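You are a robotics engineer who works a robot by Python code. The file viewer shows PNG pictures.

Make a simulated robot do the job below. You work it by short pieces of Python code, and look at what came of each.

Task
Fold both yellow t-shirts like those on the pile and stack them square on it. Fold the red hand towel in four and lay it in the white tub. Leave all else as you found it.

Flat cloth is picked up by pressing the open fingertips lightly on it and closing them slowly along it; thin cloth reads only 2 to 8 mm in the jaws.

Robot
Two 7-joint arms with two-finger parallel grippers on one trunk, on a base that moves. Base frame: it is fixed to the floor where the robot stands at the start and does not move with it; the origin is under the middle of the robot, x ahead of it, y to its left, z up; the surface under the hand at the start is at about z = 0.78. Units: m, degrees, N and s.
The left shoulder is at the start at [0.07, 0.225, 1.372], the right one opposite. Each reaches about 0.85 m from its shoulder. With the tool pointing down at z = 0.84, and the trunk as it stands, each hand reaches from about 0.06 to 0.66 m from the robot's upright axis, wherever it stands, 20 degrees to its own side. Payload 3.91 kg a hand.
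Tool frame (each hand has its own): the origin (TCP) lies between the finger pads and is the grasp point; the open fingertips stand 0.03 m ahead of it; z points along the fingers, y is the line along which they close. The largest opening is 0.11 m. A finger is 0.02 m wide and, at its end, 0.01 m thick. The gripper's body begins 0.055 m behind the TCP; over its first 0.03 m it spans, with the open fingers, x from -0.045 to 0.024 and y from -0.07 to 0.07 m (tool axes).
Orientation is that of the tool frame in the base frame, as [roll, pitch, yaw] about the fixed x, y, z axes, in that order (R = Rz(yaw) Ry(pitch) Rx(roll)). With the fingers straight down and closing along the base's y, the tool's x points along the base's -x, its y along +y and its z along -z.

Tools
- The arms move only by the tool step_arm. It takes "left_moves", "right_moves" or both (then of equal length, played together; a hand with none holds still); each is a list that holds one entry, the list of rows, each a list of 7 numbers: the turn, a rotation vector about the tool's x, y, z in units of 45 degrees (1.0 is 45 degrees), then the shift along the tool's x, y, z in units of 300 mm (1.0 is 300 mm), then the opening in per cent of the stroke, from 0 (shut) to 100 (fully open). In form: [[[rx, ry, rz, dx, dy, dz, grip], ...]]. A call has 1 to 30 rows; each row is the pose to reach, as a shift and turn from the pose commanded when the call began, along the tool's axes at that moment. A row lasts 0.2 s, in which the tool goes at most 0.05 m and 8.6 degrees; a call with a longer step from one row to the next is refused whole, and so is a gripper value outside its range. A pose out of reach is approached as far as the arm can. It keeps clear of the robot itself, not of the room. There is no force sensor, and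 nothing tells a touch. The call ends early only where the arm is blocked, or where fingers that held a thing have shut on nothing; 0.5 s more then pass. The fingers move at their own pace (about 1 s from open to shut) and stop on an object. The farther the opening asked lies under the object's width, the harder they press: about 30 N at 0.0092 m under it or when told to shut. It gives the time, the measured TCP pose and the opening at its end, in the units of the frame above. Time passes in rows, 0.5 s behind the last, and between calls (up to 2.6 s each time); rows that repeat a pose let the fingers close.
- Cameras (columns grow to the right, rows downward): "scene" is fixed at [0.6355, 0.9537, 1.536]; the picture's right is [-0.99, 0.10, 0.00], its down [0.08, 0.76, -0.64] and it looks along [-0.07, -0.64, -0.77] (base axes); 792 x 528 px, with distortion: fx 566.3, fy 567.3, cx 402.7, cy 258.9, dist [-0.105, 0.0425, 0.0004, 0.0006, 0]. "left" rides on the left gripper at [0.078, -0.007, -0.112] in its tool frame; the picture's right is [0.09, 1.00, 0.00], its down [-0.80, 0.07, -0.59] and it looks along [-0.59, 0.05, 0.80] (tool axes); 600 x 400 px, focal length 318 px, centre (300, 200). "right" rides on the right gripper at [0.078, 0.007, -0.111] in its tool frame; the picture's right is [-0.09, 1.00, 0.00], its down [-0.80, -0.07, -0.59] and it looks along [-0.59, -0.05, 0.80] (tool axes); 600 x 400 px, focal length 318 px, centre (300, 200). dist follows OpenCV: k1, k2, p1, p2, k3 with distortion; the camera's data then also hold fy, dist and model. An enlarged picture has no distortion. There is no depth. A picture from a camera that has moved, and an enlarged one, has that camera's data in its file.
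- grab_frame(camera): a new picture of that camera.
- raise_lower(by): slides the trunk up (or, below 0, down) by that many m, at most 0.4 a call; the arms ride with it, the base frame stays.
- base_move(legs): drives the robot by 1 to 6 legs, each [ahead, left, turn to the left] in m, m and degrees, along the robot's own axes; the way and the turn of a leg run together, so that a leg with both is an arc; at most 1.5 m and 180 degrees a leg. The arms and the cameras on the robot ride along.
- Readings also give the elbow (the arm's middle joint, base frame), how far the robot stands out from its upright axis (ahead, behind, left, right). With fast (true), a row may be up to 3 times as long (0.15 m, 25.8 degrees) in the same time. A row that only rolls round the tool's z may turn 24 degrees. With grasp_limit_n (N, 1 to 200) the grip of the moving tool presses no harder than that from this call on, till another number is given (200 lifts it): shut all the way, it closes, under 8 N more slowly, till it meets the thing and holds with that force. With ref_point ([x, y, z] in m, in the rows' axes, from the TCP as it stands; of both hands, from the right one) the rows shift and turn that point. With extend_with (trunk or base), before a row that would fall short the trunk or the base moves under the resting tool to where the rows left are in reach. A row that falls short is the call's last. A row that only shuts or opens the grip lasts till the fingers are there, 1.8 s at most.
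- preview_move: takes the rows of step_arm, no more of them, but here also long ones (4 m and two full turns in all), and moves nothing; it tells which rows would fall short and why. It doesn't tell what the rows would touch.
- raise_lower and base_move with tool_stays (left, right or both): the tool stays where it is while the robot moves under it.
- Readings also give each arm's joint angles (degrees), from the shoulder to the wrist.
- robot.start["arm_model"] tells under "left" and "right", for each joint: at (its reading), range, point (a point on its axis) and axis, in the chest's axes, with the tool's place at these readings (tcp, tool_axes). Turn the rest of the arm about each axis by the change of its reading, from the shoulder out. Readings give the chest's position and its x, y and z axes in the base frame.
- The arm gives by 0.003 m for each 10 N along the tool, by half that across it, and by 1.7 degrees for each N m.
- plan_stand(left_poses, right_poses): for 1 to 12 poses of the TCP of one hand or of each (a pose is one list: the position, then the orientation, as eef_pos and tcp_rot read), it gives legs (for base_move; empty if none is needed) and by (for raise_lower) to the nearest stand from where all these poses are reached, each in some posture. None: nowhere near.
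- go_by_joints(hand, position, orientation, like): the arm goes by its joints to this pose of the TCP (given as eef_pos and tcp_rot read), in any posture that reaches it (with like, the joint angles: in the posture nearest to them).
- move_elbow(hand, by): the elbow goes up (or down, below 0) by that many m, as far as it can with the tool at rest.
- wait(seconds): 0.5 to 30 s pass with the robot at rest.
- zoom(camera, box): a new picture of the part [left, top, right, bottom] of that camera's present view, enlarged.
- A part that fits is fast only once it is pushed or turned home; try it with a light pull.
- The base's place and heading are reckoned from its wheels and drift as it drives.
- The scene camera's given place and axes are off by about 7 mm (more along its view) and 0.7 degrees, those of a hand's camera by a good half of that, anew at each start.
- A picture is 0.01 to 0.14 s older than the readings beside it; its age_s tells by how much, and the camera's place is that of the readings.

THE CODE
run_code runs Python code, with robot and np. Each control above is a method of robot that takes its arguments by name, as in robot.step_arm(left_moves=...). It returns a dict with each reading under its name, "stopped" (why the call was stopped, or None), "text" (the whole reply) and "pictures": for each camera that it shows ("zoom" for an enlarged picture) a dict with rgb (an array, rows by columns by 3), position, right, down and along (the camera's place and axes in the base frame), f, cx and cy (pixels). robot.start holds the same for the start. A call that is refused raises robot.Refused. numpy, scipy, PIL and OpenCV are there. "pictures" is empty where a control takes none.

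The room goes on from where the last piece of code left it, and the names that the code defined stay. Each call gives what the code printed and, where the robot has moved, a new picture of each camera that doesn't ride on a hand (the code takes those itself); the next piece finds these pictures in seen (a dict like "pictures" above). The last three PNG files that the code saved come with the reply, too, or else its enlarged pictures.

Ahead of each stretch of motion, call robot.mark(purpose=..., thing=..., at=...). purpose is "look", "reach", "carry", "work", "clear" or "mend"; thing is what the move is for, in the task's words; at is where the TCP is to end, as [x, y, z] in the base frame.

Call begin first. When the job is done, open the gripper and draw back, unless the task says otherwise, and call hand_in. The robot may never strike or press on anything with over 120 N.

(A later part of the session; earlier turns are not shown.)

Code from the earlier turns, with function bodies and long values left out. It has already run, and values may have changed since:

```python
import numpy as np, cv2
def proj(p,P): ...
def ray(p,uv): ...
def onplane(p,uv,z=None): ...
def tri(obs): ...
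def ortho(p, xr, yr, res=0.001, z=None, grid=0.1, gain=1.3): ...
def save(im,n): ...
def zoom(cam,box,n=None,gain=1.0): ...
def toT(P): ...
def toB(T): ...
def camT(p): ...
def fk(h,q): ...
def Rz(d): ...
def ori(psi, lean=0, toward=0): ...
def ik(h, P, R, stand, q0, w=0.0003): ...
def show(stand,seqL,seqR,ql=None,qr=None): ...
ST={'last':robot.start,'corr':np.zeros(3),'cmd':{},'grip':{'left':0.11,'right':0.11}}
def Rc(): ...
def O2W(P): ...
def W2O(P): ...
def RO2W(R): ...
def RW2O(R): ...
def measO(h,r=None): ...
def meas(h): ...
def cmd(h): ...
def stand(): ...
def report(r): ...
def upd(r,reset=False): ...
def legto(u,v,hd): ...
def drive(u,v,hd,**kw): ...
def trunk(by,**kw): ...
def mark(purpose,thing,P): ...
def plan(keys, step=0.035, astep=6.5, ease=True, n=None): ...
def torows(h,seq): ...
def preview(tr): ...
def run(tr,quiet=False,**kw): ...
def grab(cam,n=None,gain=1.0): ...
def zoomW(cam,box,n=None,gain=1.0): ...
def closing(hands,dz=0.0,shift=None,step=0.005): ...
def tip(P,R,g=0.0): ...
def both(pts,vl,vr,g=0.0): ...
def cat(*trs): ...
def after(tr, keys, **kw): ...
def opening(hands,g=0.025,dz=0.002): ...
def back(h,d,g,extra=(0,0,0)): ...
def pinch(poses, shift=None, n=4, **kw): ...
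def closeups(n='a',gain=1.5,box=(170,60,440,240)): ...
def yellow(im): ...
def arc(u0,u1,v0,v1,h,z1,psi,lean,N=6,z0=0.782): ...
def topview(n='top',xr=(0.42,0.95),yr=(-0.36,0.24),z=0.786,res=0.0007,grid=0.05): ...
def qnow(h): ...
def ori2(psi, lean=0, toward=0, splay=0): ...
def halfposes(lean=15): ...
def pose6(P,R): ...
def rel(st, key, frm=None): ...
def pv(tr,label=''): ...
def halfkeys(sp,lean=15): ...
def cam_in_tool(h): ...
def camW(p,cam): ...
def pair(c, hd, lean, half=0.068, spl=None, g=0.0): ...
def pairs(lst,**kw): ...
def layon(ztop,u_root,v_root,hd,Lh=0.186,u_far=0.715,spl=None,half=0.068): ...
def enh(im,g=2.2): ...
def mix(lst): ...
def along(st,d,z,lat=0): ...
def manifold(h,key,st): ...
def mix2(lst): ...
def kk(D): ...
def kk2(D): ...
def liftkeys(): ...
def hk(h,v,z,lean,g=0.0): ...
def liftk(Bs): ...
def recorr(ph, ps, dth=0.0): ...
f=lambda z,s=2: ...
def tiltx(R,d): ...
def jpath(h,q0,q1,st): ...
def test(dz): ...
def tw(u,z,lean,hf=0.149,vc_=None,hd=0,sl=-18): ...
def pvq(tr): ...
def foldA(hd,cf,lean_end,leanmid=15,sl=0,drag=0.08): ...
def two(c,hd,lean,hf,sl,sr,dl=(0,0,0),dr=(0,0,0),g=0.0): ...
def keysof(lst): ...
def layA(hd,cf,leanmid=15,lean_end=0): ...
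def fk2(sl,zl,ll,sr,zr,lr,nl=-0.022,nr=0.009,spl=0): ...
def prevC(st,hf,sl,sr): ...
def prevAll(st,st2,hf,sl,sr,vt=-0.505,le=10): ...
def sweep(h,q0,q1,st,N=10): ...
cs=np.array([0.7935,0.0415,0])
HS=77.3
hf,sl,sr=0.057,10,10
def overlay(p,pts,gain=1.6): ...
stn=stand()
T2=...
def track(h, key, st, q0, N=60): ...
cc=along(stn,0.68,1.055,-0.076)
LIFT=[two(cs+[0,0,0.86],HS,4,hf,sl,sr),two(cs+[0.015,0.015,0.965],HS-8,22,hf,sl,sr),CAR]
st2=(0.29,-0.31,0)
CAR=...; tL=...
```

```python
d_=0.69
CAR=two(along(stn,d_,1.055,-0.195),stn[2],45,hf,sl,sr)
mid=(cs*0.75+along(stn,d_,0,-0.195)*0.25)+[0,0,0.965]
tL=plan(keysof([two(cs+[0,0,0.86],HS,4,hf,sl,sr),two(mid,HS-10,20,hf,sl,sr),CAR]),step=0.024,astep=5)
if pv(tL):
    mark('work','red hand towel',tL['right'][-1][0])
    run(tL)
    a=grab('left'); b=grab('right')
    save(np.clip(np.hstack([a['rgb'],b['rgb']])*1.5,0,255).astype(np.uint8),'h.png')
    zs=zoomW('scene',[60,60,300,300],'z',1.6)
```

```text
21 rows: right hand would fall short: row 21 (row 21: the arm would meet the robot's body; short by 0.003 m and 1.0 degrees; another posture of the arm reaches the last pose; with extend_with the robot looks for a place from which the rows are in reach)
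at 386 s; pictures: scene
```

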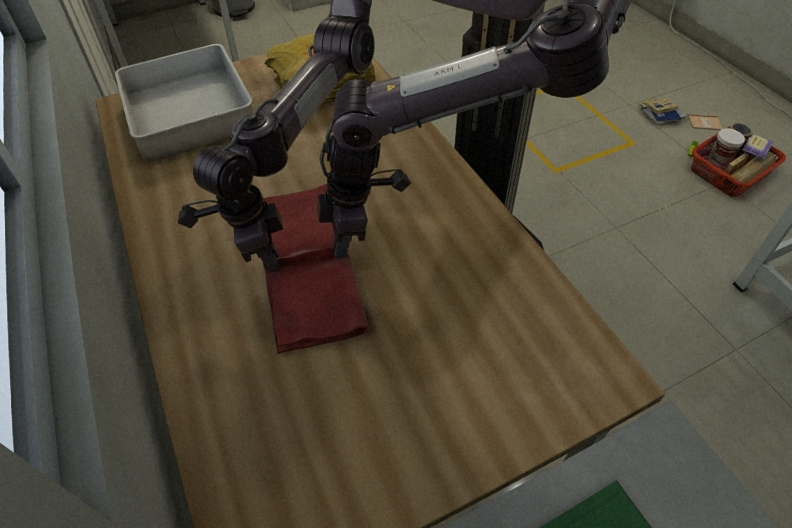

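```python
done=False
for d_,lat,rh,ln in [(0.695,-0.185,-3,44),(0.70,-0.18,-4,43),(0.69,-0.15,-6,44)]:
    CAR=two(along(stn,d_,1.055,lat),stn[2]+rh,ln,hf,sl,sr); key=CAR['right']
    q0,e_,a_,_=ik('right',key[0],key[1],stn,np.array([28,-16,-3,90,10,-85,-120.]))
    o=track('right',key,stn,q0,30); print(o[:,1].min(),o[:,4].min())
    mid=(cs*0.72+along(stn,d_,0,lat)*0.28)+[0,0,0.965]
    tL=plan(keysof([two(cs+[0,0,0.86],HS,4,hf,sl,sr),two(mid,HS-10,20,hf,sl,sr),CAR]),step=0.024,astep=5)
    if pv(tL) and o[:,4].min()>-80: done=True; break
if done:
    mark('work','red hand towel',tL['right'][-1][0])
    run(tL)
    a=grab('left'); b=grab('right')
    save(np.clip(np.hstack([a['rgb'],b['rgb']])*1.5,0,255).astype(np.uint8),'h.png')
    zs=zoomW('scene',[60,60,300,300],'z',1.6)
```

```text
-11.6157839280003 -75.87357129439182
 21 rows: every row is in reach
left tcp [0.911 0.093 1.076] err mm [-1.2  1.4  0.1] deg 0.3 w 0.004 q [106.3, -4.2, -111.9, 64.3, -49.1, -12.2, 65.0] elb [0.48 0.16 1.33]
right tcp [ 0.978 -0.012  1.077] err mm [-0.5  1.   0.4] deg 0.2 w 0.008 q [35.4, -12.4, 10.8, 96.0, 30.6, -85.8, -131.4] elb [ 0.59 -0.19  1.02]
stand [ 0.29  -0.203 35.5    1.252] t 391.6
at 392 s; pictures: scene, h.png, z.png
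```

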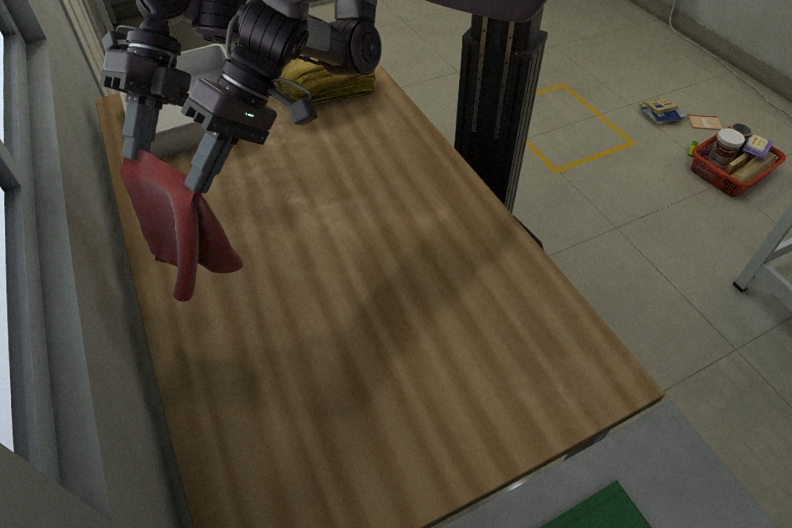

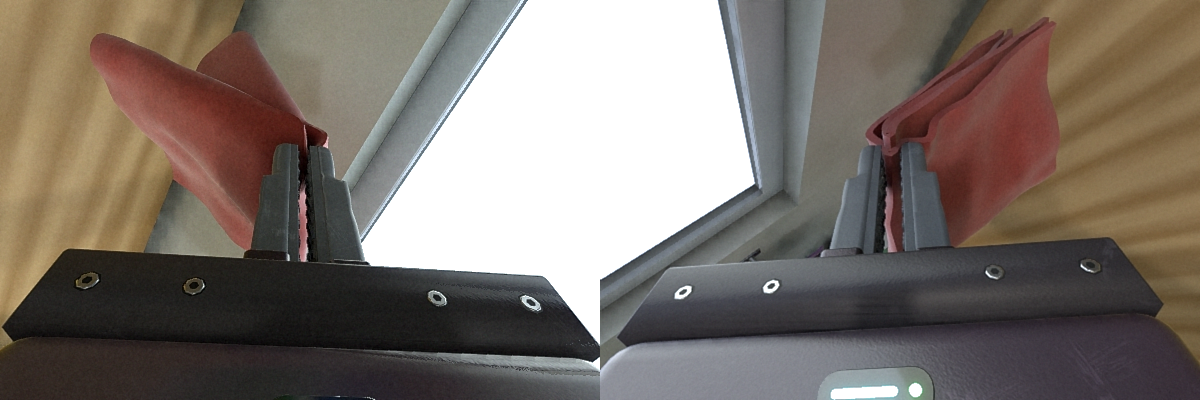

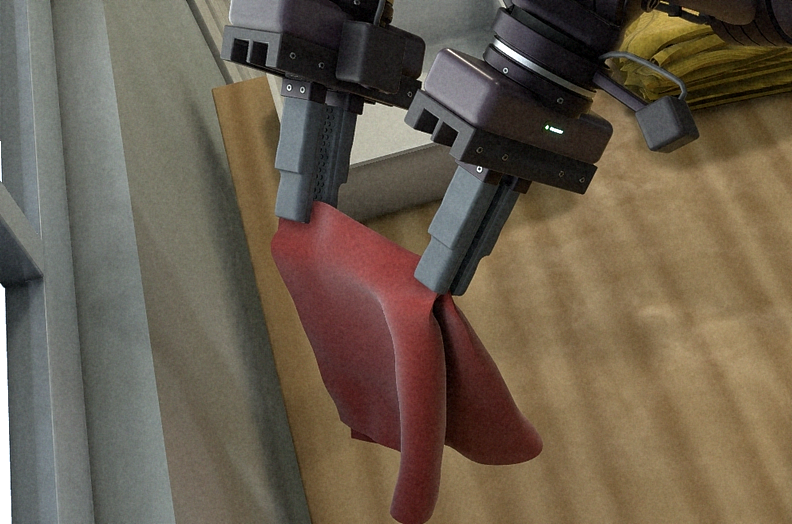

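```python
zs=zoomW('scene',[90,120,270,310],'z',1.7)
a2,b2=closeups('a',2.2,box=(230,90,380,200))
for nm,o in [('near L',[(a,(95,38)),(seen_:=camW(seen['scene'],'scene'),(241,265))]),('far L',[(a,(242,33)),(seen_,(183,299))])]:
    X,e=tri(o); print(nm,X.round(3),np.round(e,4))
for nm,o in [('near R',[(b,(454,24)),(seen_,(156,259))]),('far R',[(b,(403,32)),(seen_,(153,252))])]:
    X,e=tri(o); print(nm,X.round(3),np.round(e,4))
for h in ('left','right'):
    P,R=cmd(h); print(h,(P+0.03*R[:,2]).round(4))
```

```text
near L [0.906 0.088 0.885] [0.004 0.004]
far L [0.996 0.136 0.911] [0.006 0.006]
near R [ 1.016 -0.002  0.868] [0.012 0.012]
far R [1.025 0.011 0.899] [0. 0.]
left [0.932 0.098 1.055]
right [0.993 0.002 1.055]
at 392 s; pictures: z.png, a.png
```

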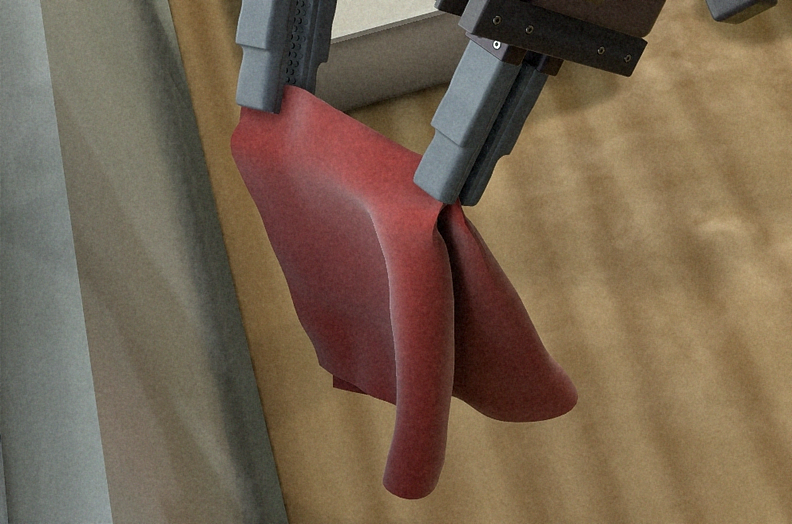

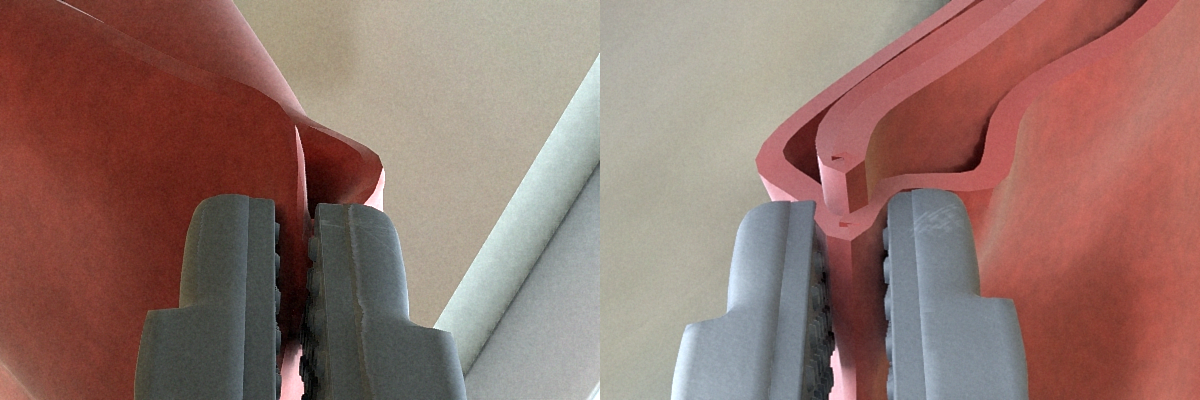

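```python
mark('carry','red hand towel',cmd('right')[0])
r=robot.move_elbow(hand='right',by=0.18); upd(r); report(r); print(r['text'][:300])
```

```text
left tcp [0.911 0.093 1.077] err mm [-1.4  1.7  0.3] deg 0.3 w 0.004 q [106.3, -4.2, -111.9, 64.3, -49.2, -12.2, 65.1] elb [0.48 0.16 1.33]
right tcp [ 0.978 -0.012  1.076] err mm [-0.7  1.5  0. ] deg 0.2 w 0.008 q [42.2, -15.3, 11.1, 90.6, 65.0, -83.0, -164.9] elb [ 0.61 -0.16  1.05]
stand [ 0.29  -0.203 35.5    1.252] t 393.2
t: 393.2
left_eef_pos: [0.8137, 0.3987, 1.0766]
left_tcp_rot: [135.6, 7.5, 136.8]
left_gripper_width: 0.004
left_joint angles: [106.3, -4.2, -111.9, 64.3, -49.2, -12.2, 65.1]
left_elbow: [0.386, 0.301, 1.329]
right_eef_pos: [0.9147, 0.3251, 1.0763]
right_tcp_rot: [-135.6, 7.2, -29.1]
right_gripper_w
at 394 s; pictures: scene
```

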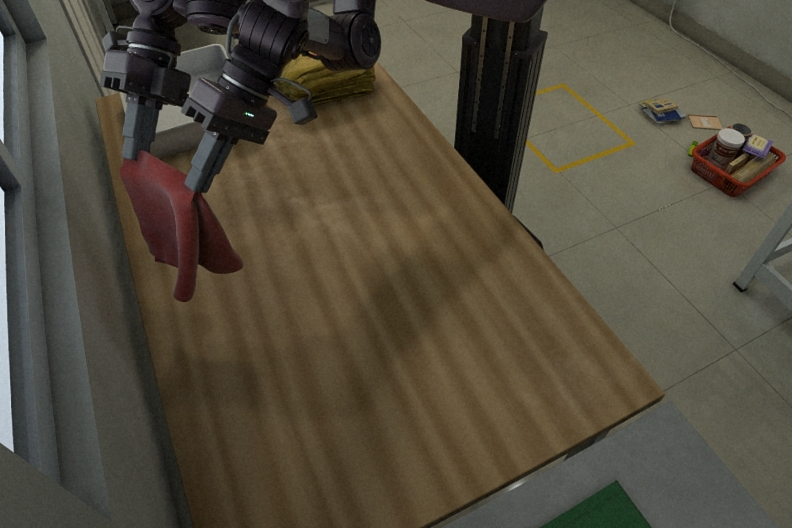

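```python
print(r['text'][-900:])
def tubpath(vt=-0.505,l0=34,le=10,hd0=-5):
    return [two((0.955,vt,0.995),hd0,l0+2,hf,sl,sr),two((0.955,vt,0.965),hd0,l0,hf,sl,sr),two((0.865,vt,0.94),hd0*0.5,l0-8,hf,sl,sr),two((0.835,vt,0.87),0,le+8,hf,sl,sr),two((0.82,vt,0.805),0,le,hf,sl,sr)]
for st2 in [(0.29,-0.31,2),(0.29,-0.31,-2),(0.29,-0.31,-6)]:
    for l0 in (38,32,26):
        T2=tubpath(l0=l0)
        print(st2,l0,pvq(plan({h:[rel(st2,p[h]) for p in T2] for h in('left','right')}))[:260].replace('\n',' | '))
```

```text
t: 393.2
left_eef_pos: [0.8137, 0.3987, 1.0766]
left_tcp_rot: [135.6, 7.5, 136.8]
left_gripper_width: 0.004
left_joint angles: [106.3, -4.2, -111.9, 64.3, -49.2, -12.2, 65.1]
left_elbow: [0.386, 0.301, 1.329]
right_eef_pos: [0.9147, 0.3251, 1.0763]
right_tcp_rot: [-135.6, 7.2, -29.1]
right_gripper_width: 0.008
right_joint angles: [42.2, -15.3, 11.1, 90.6, 65.0, -83.0, -164.9]
right_elbow: [0.621, 0.051, 1.051]
right hand out of reach, approached as far as the arm can: row 1
trunk travel left (down, up): [-0.747, 0.193]
robot x, y, heading: [0.3417, -0.102, 56.7]
stands out: [0.71, 0.26, 0.28, 0.36]
chest position: [0.3455, -0.0939, 1.2522]
chest axes: [[0.5553, 0.8316, -0.0052], [-0.8317, 0.5553, 0.0006], [0.0034, 0.004, 1.0]]
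(0.29, -0.31, 2) 38 right hand would fall short: row 7, 8, 9, 10, 11, 12, 13 (row 7: the arm would meet the robot's body; short by 0.037 m and 3.0 degrees; another posture of the arm reaches the last pose; with extend_with the robot looks for a place from which the rows are in re
(0.29, -0.31, 2) 32 every row is in reach
(0.29, -0.31, 2) 26 every row is in reach
(0.29, -0.31, -2) 38 right hand would fall short: row 7, 8, 9, 10, 11, 12, 13 (row 7: the arm would meet the robot's body; short by 0.033 m and 3.0 degrees; another posture of the arm reaches the last pose; with extend_with the robot looks for a place from which the rows are in re
(0.29, -0.31, -2) 32 every row is in reach
(0.29, -0.31, -2) 26 every row is in reach
(0.29, -0.31, -6) 38 right hand would fall short: row 7, 8, 9, 10, 11, 12, 13 (row 7: the arm would meet the robot's body; short by 0.019 m and 1.0 degrees; another posture of the arm reaches the last pose; with extend_with the robot looks for a place from which the rows are in re
(0.29, -0.31, -6) 32 every row is in reach
(0.29, -0.31, -6) 26 every row is in reach
at 394 s; pictures: scene
```

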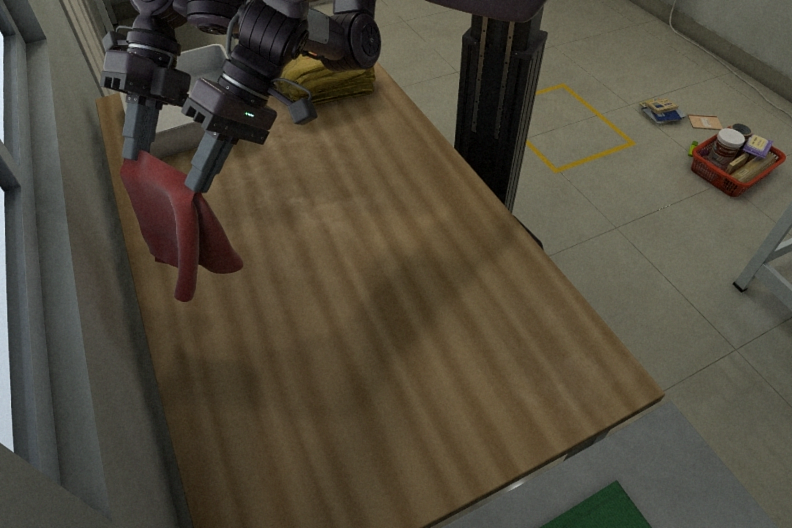

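```python
mark('carry','red hand towel',(0.96,-0.58,1.076))
drive(0.285,-0.31,-2)
a=grab('left'); b=grab('right')
save(np.clip(np.hstack([a['rgb'],b['rgb']])*1.4,0,255).astype(np.uint8),'h.png')
zs=zoomW('scene',[70,0,300,175],'z',1.6)
for h in ('left','right'):
    P,R=cmd(h); print(h,(P+0.03*R[:,2]).round(4))
```

```text
left tcp [ 0.949 -0.472  1.077] err mm [0. 0. 0.] deg 0.0 w 0.0039 q [106.4, -4.4, -111.9, 64.1, -49.5, -12.2, 65.0] elb [ 0.65 -0.15  1.33]
right tcp [ 0.934 -0.596  1.076] err mm [0. 0. 0.] deg 0.0 w 0.0079 q [42.0, -15.3, 11.0, 90.9, 65.0, -82.8, -164.6] elb [ 0.55 -0.47  1.05]
stand [ 0.284 -0.303 -4.3    1.252] t 396.4
left [ 0.969 -0.479  1.055]
right [ 0.955 -0.593  1.055]
at 398 s; pictures: scene, h.png, z.png
```

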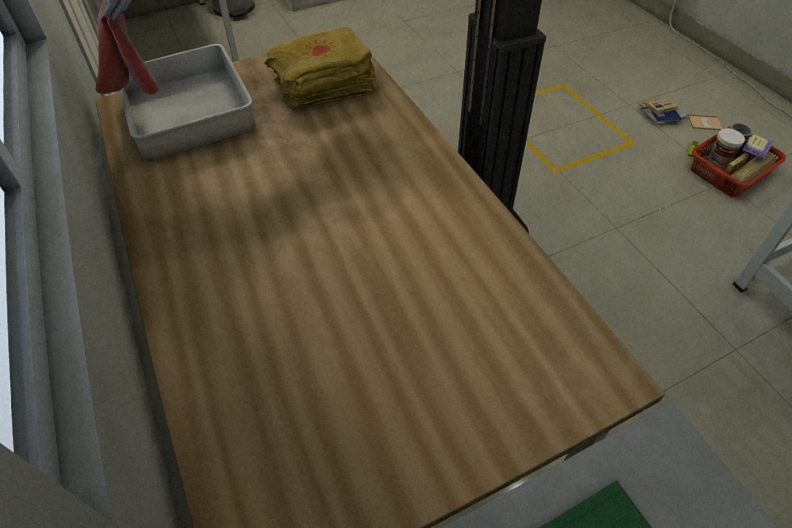

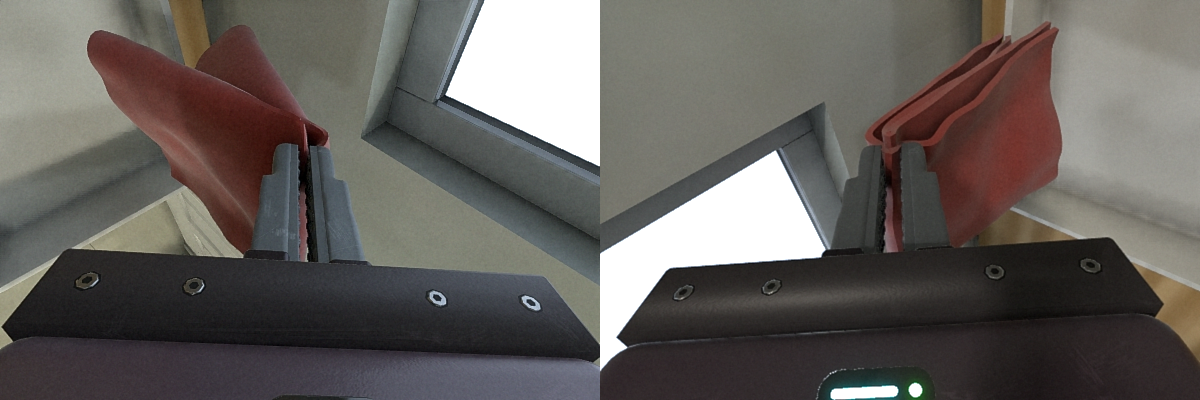

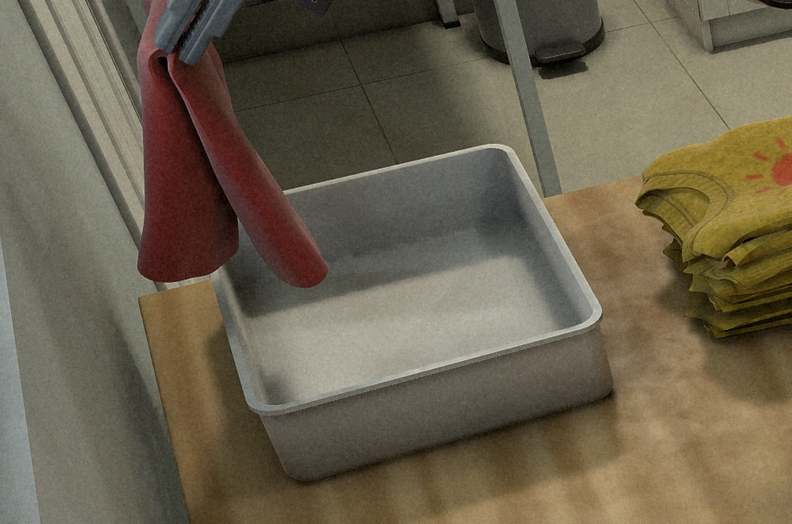

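```python
save(np.hstack([ortho(p_,(0.72,1.10),(-0.72,-0.30),0.0007,z=0.85,grid=0.05,gain=1.5) for p_ in (a,b)]),'o.png')
P,R=meas('left'); T=P+0.03*R[:,2]; print('left tip in zoom',proj(zs,T), 'seen at about (170,52)')
X,e=tri([(a,(92,36)),(zs,(322,280))]); print('near L',X.round(3),e)
X,e=tri([(a,(243,28)),(zs,(146,278))]); print('far L',X.round(3),e)
```

```text
left tip in zoom [183.157  34.926] seen at about (170,52)
near L [ 0.943 -0.47   0.872] [0.0008306848211087952, 0.0008306848211087924]
far L [ 1.054 -0.49   0.894] [0.0013487537293352726, 0.001348753729335308]
at 398 s; pictures: o.png
```

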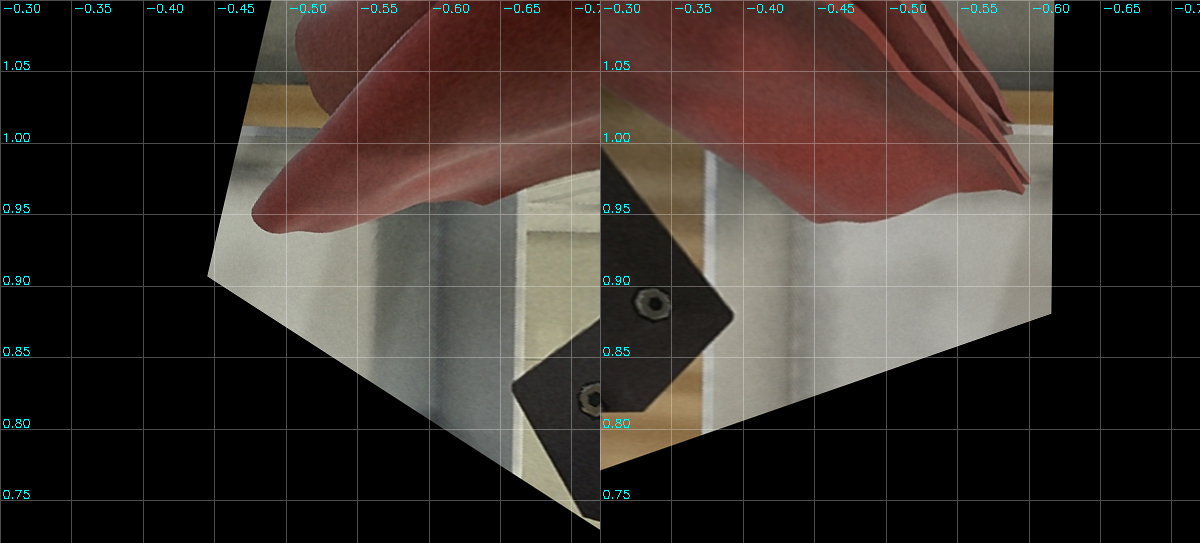

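```python
recorr((1.012,-0.519),(1.02,-0.5075),0.7)
def two2(c,hd,ll,lr,hf_=None,g=0.0):
    A=two(c,hd,ll,hf_ or hf,sl,sr,g=g); B=two(c,hd,lr,hf_ or hf,sl,sr,g=g); return {'left':A['left'],'right':B['right']}
for h in ('left','right'):
    P,R=cmd(h); print(h,(P+0.03*R[:,2]).round(4))
vt=-0.50
for ll,lr,uf in [(42,32,0.98),(42,30,0.98),(40,30,0.975),(38,28,0.97)]:
    K1=[two2((0.928,-0.508,1.03),-6,ll,lr+4),two2((0.937,vt,0.995),-6,ll,lr),two2((uf,vt,0.972),-6,ll,lr)]
    K2=[two2((uf-0.03,vt,0.960),-5,ll-4,lr-2),two2((0.88,vt,0.943),-2,28,26)]
    K3=[two2((0.845,vt,0.885),0,20,20),two2((0.82,vt,0.805),0,10,10)]
    t1=plan(keysof(K1),step=0.02); t2=after(t1,keysof(K2),step=0.02); t3=after(t2,keysof(K3))
    print(ll,lr,uf,pvq(t3)[:300].replace('\n',' | '))
```

```text
corr [ 0.009  0.015 -0.   ]
left [ 0.976 -0.468  1.055]
right [ 0.964 -0.583  1.055]
42 32 0.98 every row is in reach
42 30 0.98 every row is in reach
40 30 0.975 every row is in reach
38 28 0.97 every row is in reach
at 398 s; pictures: scene
```

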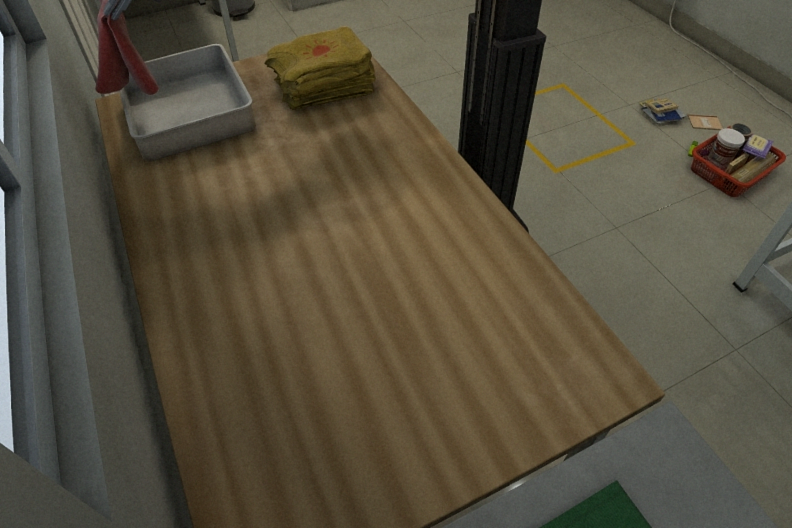

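```python
ll,lr,uf=42,32,0.98
K1=[two2((0.922,-0.508,1.03),-6,ll,lr+4),two2((0.925,vt,0.998),-6,ll,lr),two2((uf,vt,0.976),-6,ll,lr)]
t1=plan(keysof(K1),step=0.016)
if pv(t1):
    mark('carry','red hand towel',t1['right'][-1][0])
    run(t1)
    a=grab('left'); b=grab('right')
    save(np.clip(np.hstack([a['rgb'],b['rgb']])*1.4,0,255).astype(np.uint8),'h.png')
    zs=zoomW('scene',[80,10,280,170],'z',1.6)
```

```text
13 rows: every row is in reach
left tcp [ 0.967 -0.436  0.998] err mm [ 0.4  0.4 -0.1] deg 0.2 w 0.0039 q [98.9, -2.3, -116.6, 62.9, -42.2, -13.9, 61.8] elb [ 0.67 -0.13  1.29]
right tcp [ 0.958 -0.559  1.001] err mm [-0.2  1.  -0.1] deg 0.1 w 0.0076 q [40.2, -12.8, 7.9, 79.3, 52.8, -83.8, -146.8] elb [ 0.55 -0.48  1.04]
stand [ 0.289 -0.301 -3.6    1.252] t 400.8
at 403 s; pictures: scene, h.png, z.png
```

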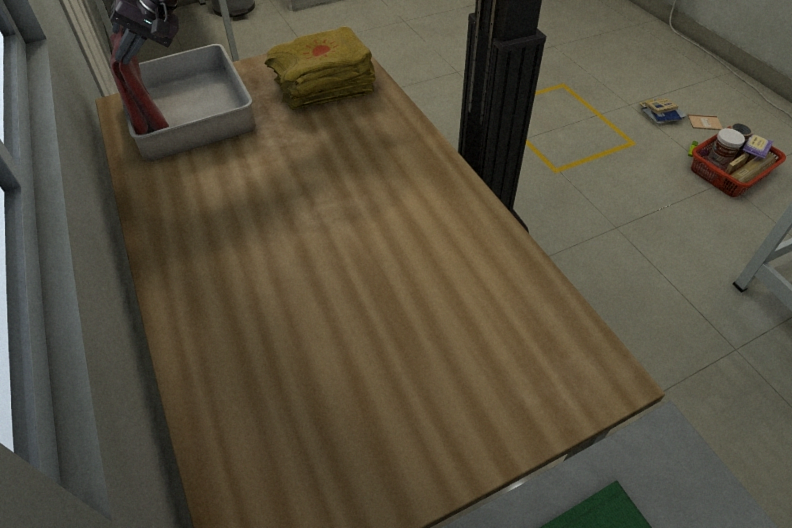

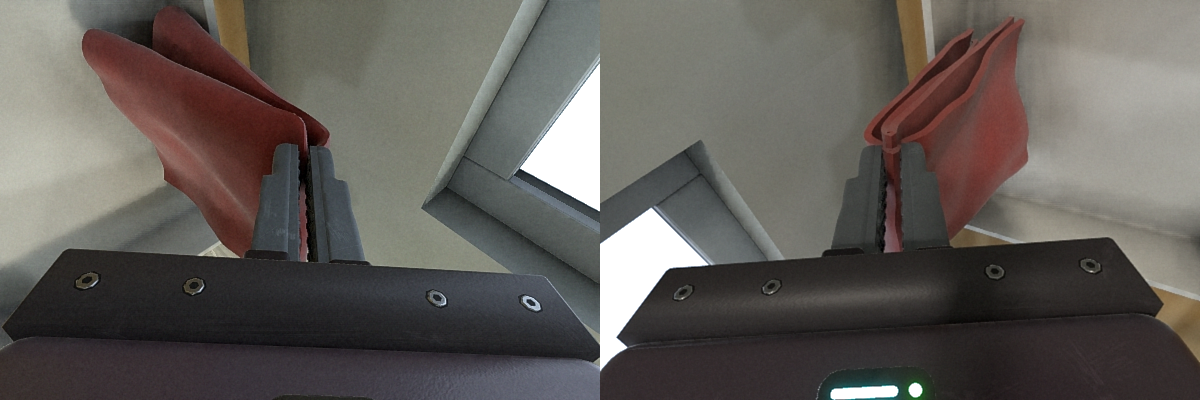

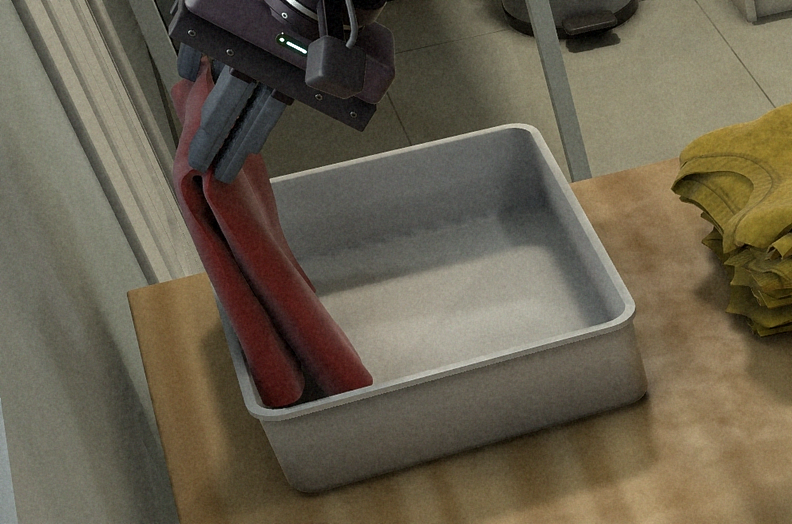

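```python
def onsphere(p,uv,C,L):
    d=ray(p,[uv])[0]; o=p['position']-C; bq=o@d; t=-bq+np.sqrt(bq*bq-(o@o-L*L)); return p['position']+d*t
TL=meas('left')[0]+0.03*meas('left')[1][:,2]; TR=meas('right')[0]+0.03*meas('right')[1][:,2]
print(TL.round(3),onsphere(a,(87,34),TL,0.186).round(3),onsphere(a,(165,8),TL,0.18).round(3))
print(TR.round(3),onsphere(b,(421,20),TR,0.186).round(3),onsphere(b,(371,30),TR,0.165).round(3))
K2=[two2((0.965,vt,0.961),-6,40,31),two2((0.925,vt,0.952),-4,35,29),two2((0.875,vt,0.938),-2,28,26)]
t2=plan(keysof(K2),step=0.014)
if pv(t2):
    mark('carry','red hand towel',t2['right'][-1][0])
    run(t2)
    a=grab('left'); b=grab('right')
    save(np.clip(np.hstack([a['rgb'],b['rgb']])*1.4,0,255).astype(np.uint8),'h.png')
    zs=zoomW('scene',[80,10,280,170],'z',1.6)
```

```text
[ 0.986 -0.443  0.976] [ 0.951 -0.432  0.794] [ 1.008 -0.428  0.798]
[ 0.974 -0.556  0.976] [ 0.966 -0.566  0.79 ] [ 0.999 -0.566  0.813]
 11 rows: every row is in reach
left tcp [ 0.863 -0.437  0.964] err mm [-0.2  0.1  0. ] deg 0.1 w 0.0039 q [98.0, -0.8, -111.0, 75.6, -55.8, -12.7, 76.2] elb [ 0.67 -0.12  1.29]
right tcp [ 0.86  -0.561  0.964] err mm [ 0.1  0.9 -0.2] deg 0.1 w 0.0075 q [22.3, -4.3, -0.7, 99.0, 49.7, -98.2, -140.5] elb [ 0.48 -0.52  0.98]
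stand [ 0.289 -0.301 -3.6    1.252] t 405.3
at 405 s; pictures: scene, h.png, z.png
```

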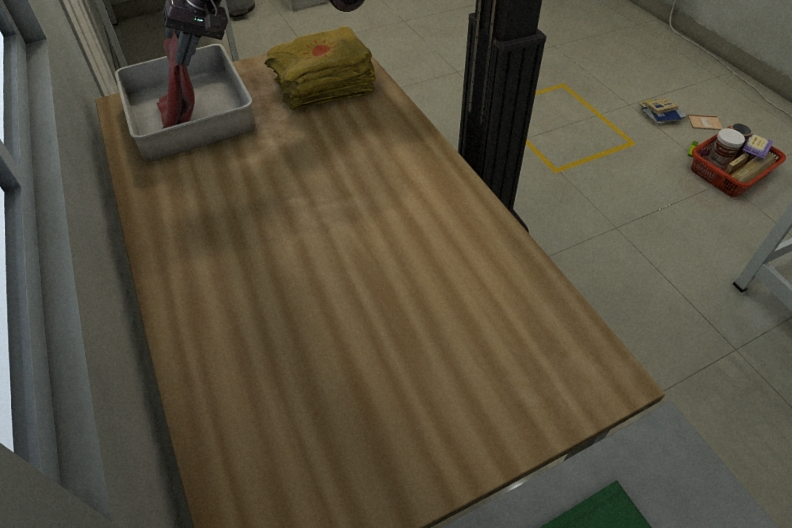

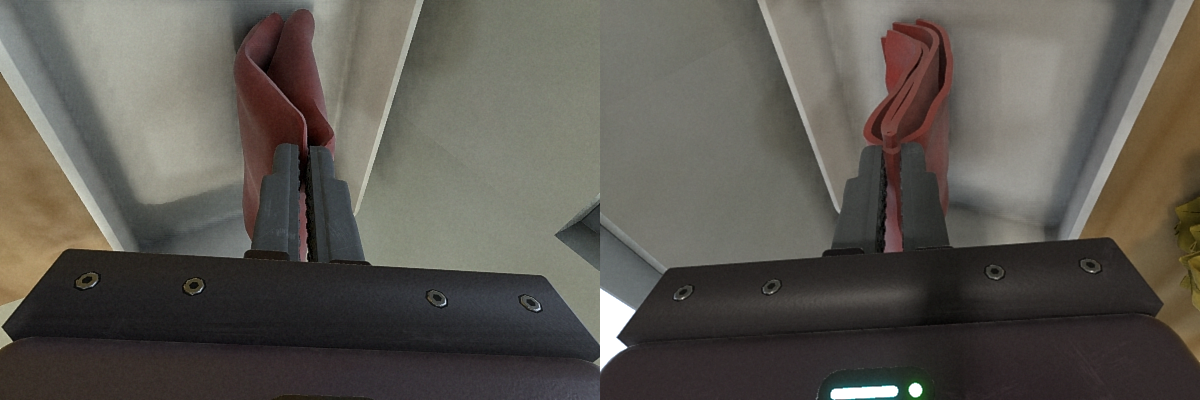

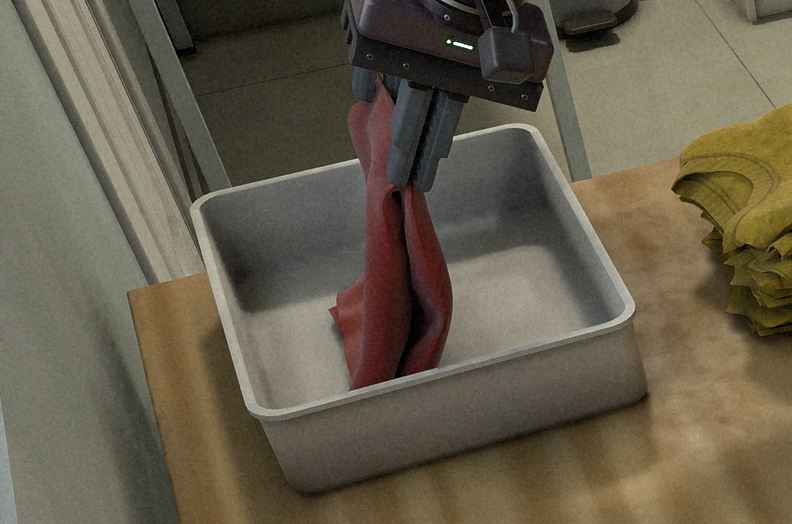

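```python
print('L',onplane(a,[(276,15),(306,12)],0.79).round(3)); print('R',onplane(b,[(317,22),(284,40)],0.79).round(3))
print('far R scene',onplane(zs,[(329,309)],0.795).round(3))
save(np.hstack([ortho(p_,(0.70,1.06),(-0.72,-0.30),0.0007,z=0.85,grid=0.05,gain=1.5) for p_ in (a,b)]),'o.png')
a2,b2=closeups('a',1.8,box=(180,0,420,160))
```

```text
L [[ 0.931 -0.427  0.79 ]
 [ 0.957 -0.428  0.79 ]]
R [[ 0.921 -0.575  0.79 ]
 [ 0.954 -0.56   0.79 ]]
far R scene [[ 0.954 -0.556  0.795]]
at 405 s; pictures: o.png, a.png
```

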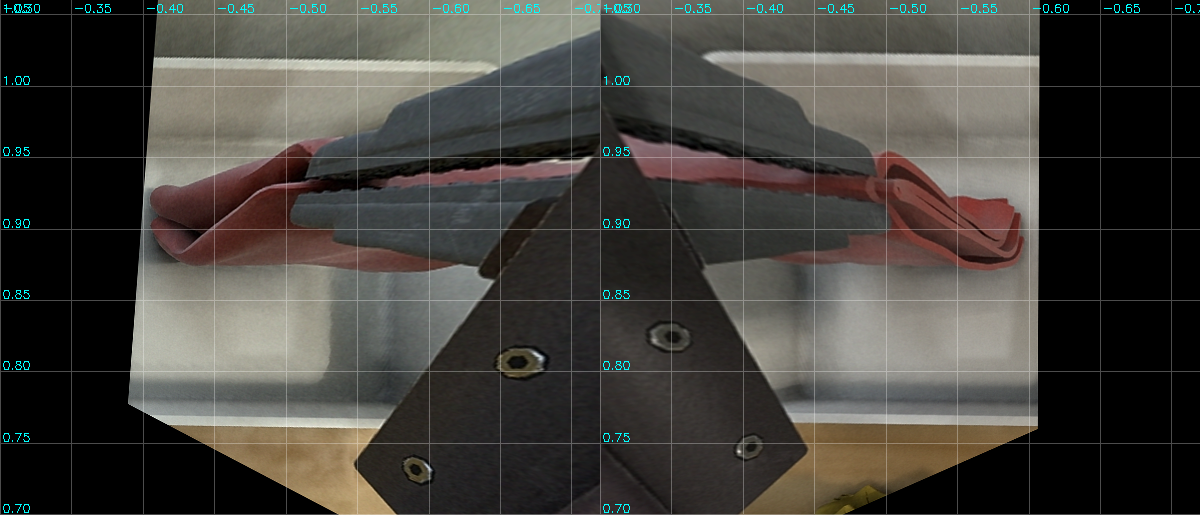

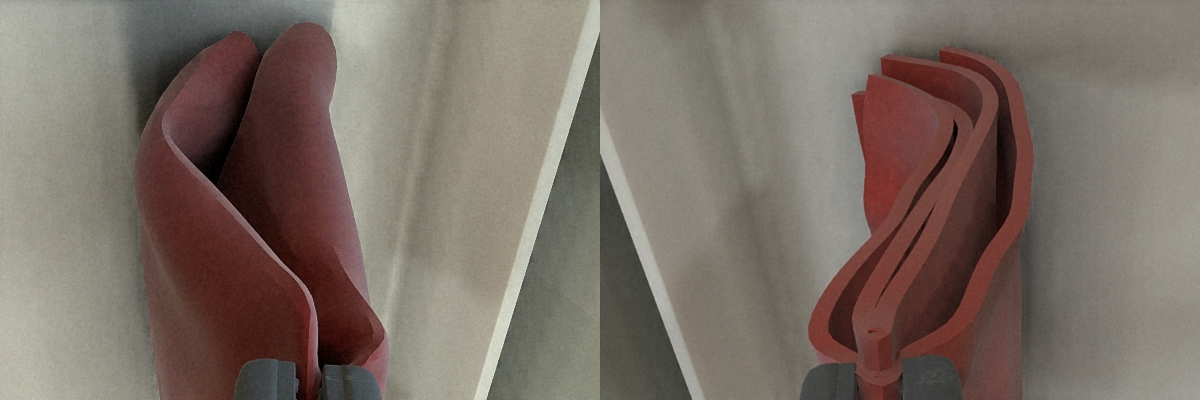

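```python
Pm,Rm=meas('left')
def camat(key):
    P,R,_=key; q=dict(a); D=R@Rm.T
    q['position']=P+D@(a['position']-Pm)
    for k in('right','down','along'): q[k]=D@a[k]
    return q
c2=camat(K1[-1]['left']); c1=camat(tip((0.976,-0.468,1.055),ori2(-6.6-90,44,-6.6,10)))
print('window recess corner',tri([(a,(553,237)),(c2,(422,208)),(c1,(362,137))]))
vt=-0.505
for uf,ll,lr in [(1.05,48,40),(1.05,46,36),(1.05,44,32),(1.045,44,32)]:
    M1=[two2((0.90,vt,0.985),-4,33,28),two2((0.95,vt,1.048),-8,40,32),two2((uf,vt,1.05),-12,ll,lr)]
    M2=[two2((uf-0.002,vt,1.012),-12,ll,lr-2),two2((0.995,vt,0.965),-6,40,30),two2((0.925,vt,0.895),-2,27,24),two2((0.865,vt,0.835),0,16,16),two2((0.818,vt,0.805),0,10,10)]
    t1=plan(keysof(M1),step=0.028); t2=after(t1,keysof(M2),step=0.02)
    print(uf,ll,lr,pvq(t2)[:400].replace('\n',' | '))
```

```text
window recess corner (array([ 1.114, -0.564,  0.999]), [0.000674759188244073, 0.0013487734516649482, 0.000905490719300123])
1.05 48 40 every row is in reach
1.05 46 36 every row is in reach
1.05 44 32 every row is in reach
1.045 44 32 every row is in reach
at 405 s; pictures: scene
```

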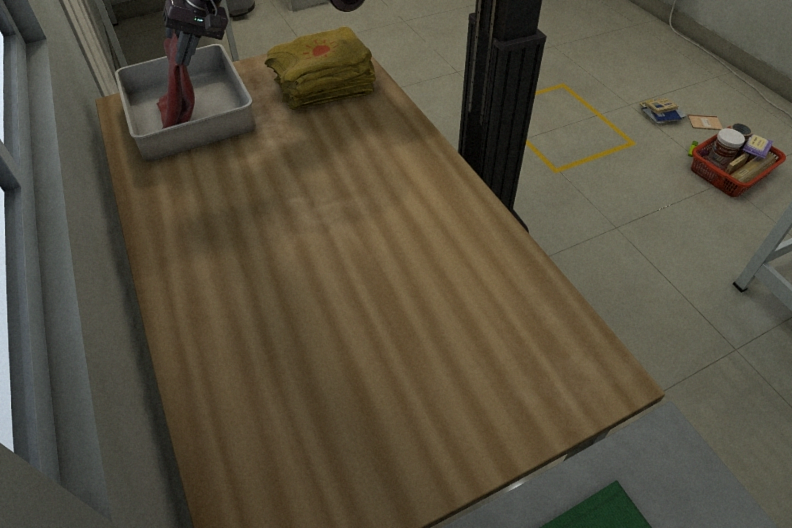

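```python
uf,ll,lr=1.053,48,40
M1=[two2((0.90,vt,0.985),-4,33,28),two2((0.95,vt,1.048),-8,40,33),two2((uf-0.01,vt,1.05),-12,ll,lr),two2((uf,vt,1.02),-12,ll,lr-2)]
t1=plan(keysof(M1),step=0.022)
M2=[two2((0.995,vt,0.965),-6,40,30),two2((0.925,vt,0.895),-2,27,24),two2((0.865,vt,0.835),0,16,16),two2((0.818,vt,0.805),0,10,10)]
if pv(t1) and pv(after(t1,keysof(M2),step=0.02)):
    mark('mend','red hand towel',t1['right'][-1][0])
    run(t1)
    a=grab('left'); b=grab('right')
    save(np.clip(np.hstack([a['rgb'],b['rgb']])*1.4,0,255).astype(np.uint8),'h.png')
    zs=zoomW('scene',[40,10,270,170],'z',1.6)
```

```text
16 rows: every row is in reach
 36 rows: every row is in reach
left tcp [ 1.045 -0.44   1.04 ] err mm [0.5 0.1 0.6] deg 0.3 w 0.0039 q [97.3, -7.0, -118.3, 43.1, -33.8, -2.9, 47.8] elb [ 0.66 -0.15  1.28]
right tcp [ 1.023 -0.561  1.044] err mm [0.4 1.3 0.2] deg 0.2 w 0.0074 q [49.7, -14.2, 11.5, 68.4, 41.5, -72.8, -132.5] elb [ 0.58 -0.48  1.08]
stand [ 0.289 -0.301 -3.6    1.252] t 409.1
at 411 s; pictures: scene, h.png, z.png
```

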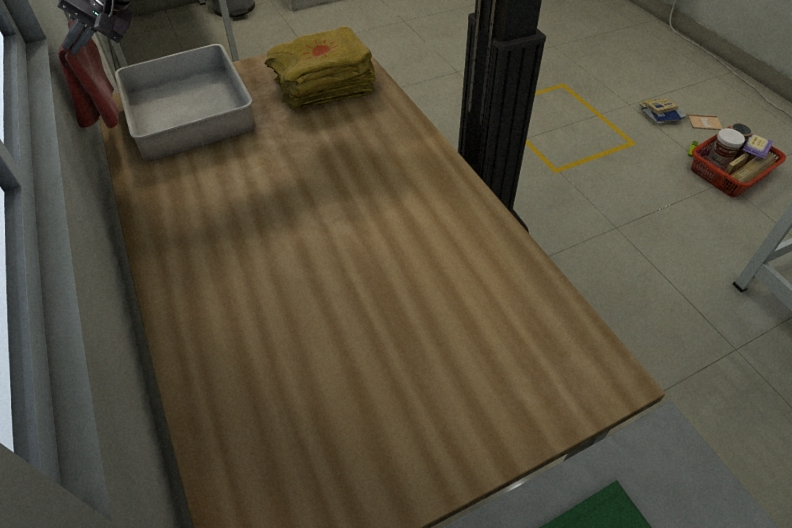

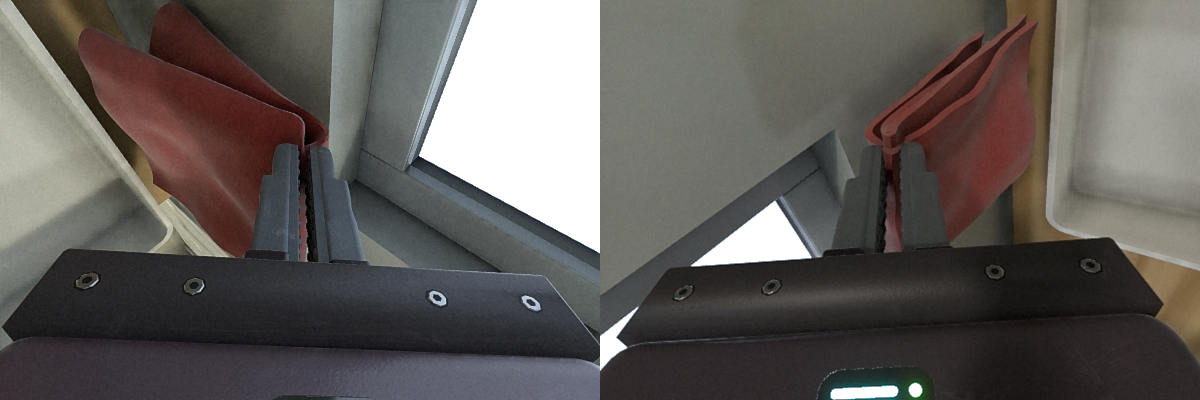

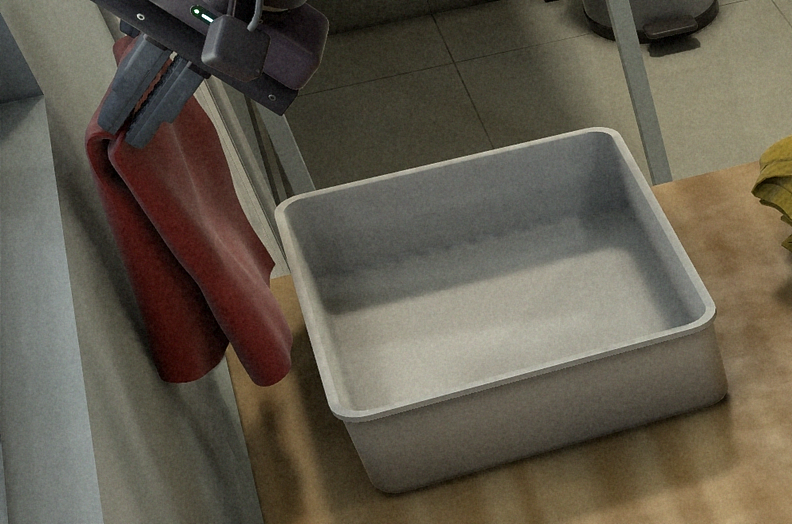

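```python
M2=[two2((1.0,vt,0.988),-7,41,32),two2((0.93,vt,0.93),-3,31,27),two2((0.87,vt,0.865),-1,21,20),two2((0.833,vt,0.822),-1,12,12),two2((0.819,vt,0.807),-1,7,7)]
t2=plan(keysof(M2),step=0.018)
q=np.array(ST['last']['right_joint angles'])
for key in t2['right'][::4]+t2['right'][-1:]:
    q,e_,a_,pts=ik('right',key[0],key[1],stand(),q); print(q.round(0),pts[3].round(3),pts[4].round(3))
if pv(t2):
    mark('carry','red hand towel',t2['right'][-1][0])
    run(t2)
    a=grab('left'); b=grab('right')
    save(np.clip(np.hstack([a['rgb'],b['rgb']])*1.4,0,255).astype(np.uint8),'h.png')
    zs=zoomW('scene',[90,0,390,170],'z',1.6)
```

```text
[  51.  -14.   13.   65.   40.  -72. -132.] [ 0.585 -0.478  1.085] [ 0.851 -0.517  1.183]
[  45.  -12.   10.   72.   42.  -80. -135.] [ 0.568 -0.487  1.06 ] [ 0.831 -0.527  1.165]
[  36.  -11.    8.   81.   42.  -87. -138.] [ 0.535 -0.491  1.026] [ 0.797 -0.534  1.13 ]
[  28.  -10.    7.   86.   43.  -90. -141.] [ 0.5   -0.493  1.   ] [ 0.767 -0.538  1.091]
[  21.   -8.    6.   87.   43.  -93. -141.] [ 0.471 -0.498  0.983] [ 0.745 -0.54   1.05 ]
[  19.   -5.    3.   83.   44.  -97. -138.] [ 0.461 -0.516  0.976] [ 0.742 -0.543  1.017]
[  19.   -4.    2.   83.   44.  -98. -138.] [ 0.461 -0.517  0.976] [ 0.742 -0.543  1.016]
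 22 rows: every row is in reach
left tcp [ 0.817 -0.443  0.836] err mm [ 0.4 -0.2  0.1] deg 0.1 w 0.0039 q [81.5, -7.8, -111.9, 55.4, -56.1, 1.7, 68.2] elb [ 0.66 -0.16  1.2 ]
right tcp [ 0.814 -0.567  0.837] err mm [-0.4  0.6  0.2] deg 0.2 w 0.007 q [17.7, -4.0, 1.8, 85.2, 44.8, -98.5, -138.1] elb [ 0.46 -0.52  0.97]
stand [ 0.289 -0.301 -3.6    1.252] t 416.5
at 417 s; pictures: scene, h.png, z.png
```

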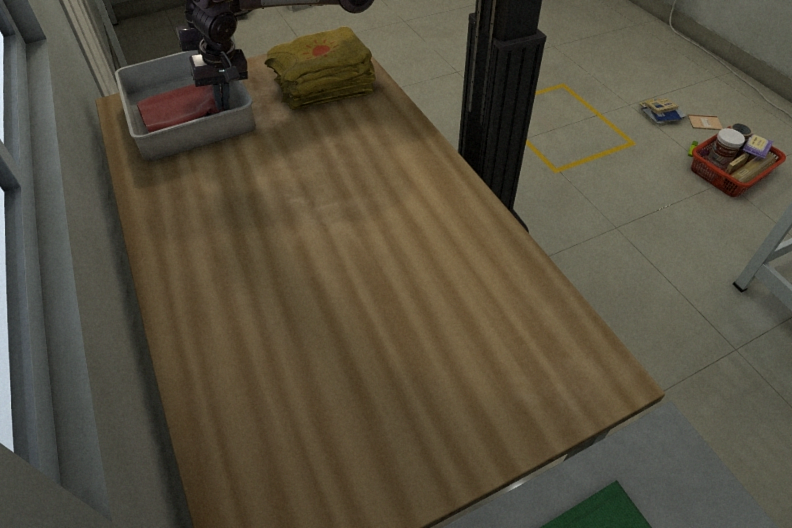

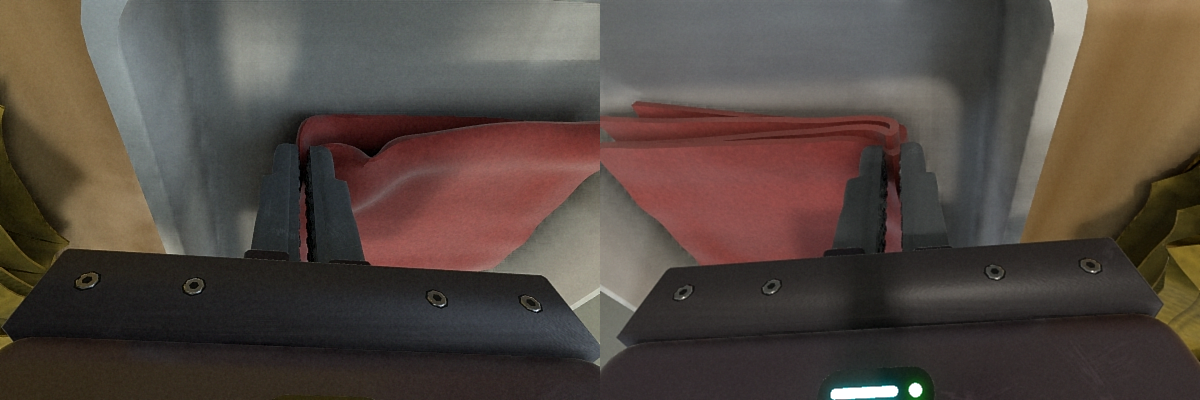

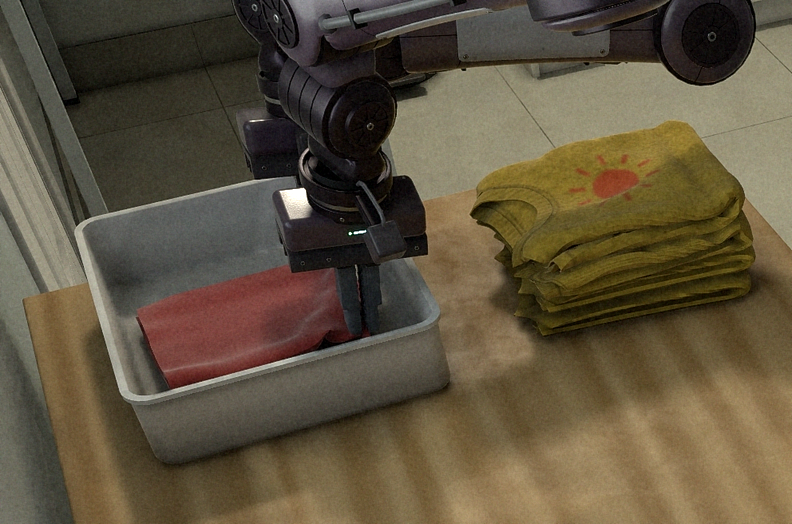

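```python
zt=zoomW('scene',[105,40,265,165],'z',1.7)
save(np.hstack([ortho(zt,(0.74,1.06),(-0.70,-0.34),0.0007,z=0.80,grid=0.05,gain=1.6),ortho(a,(0.74,1.06),(-0.70,-0.34),0.0007,z=0.795,grid=0.05,gain=1.4),ortho(b,(0.74,1.06),(-0.70,-0.34),0.0007,z=0.795,grid=0.05,gain=1.4)]),'o.png')
```

```text
at 417 s; pictures: z.png, o.png
```

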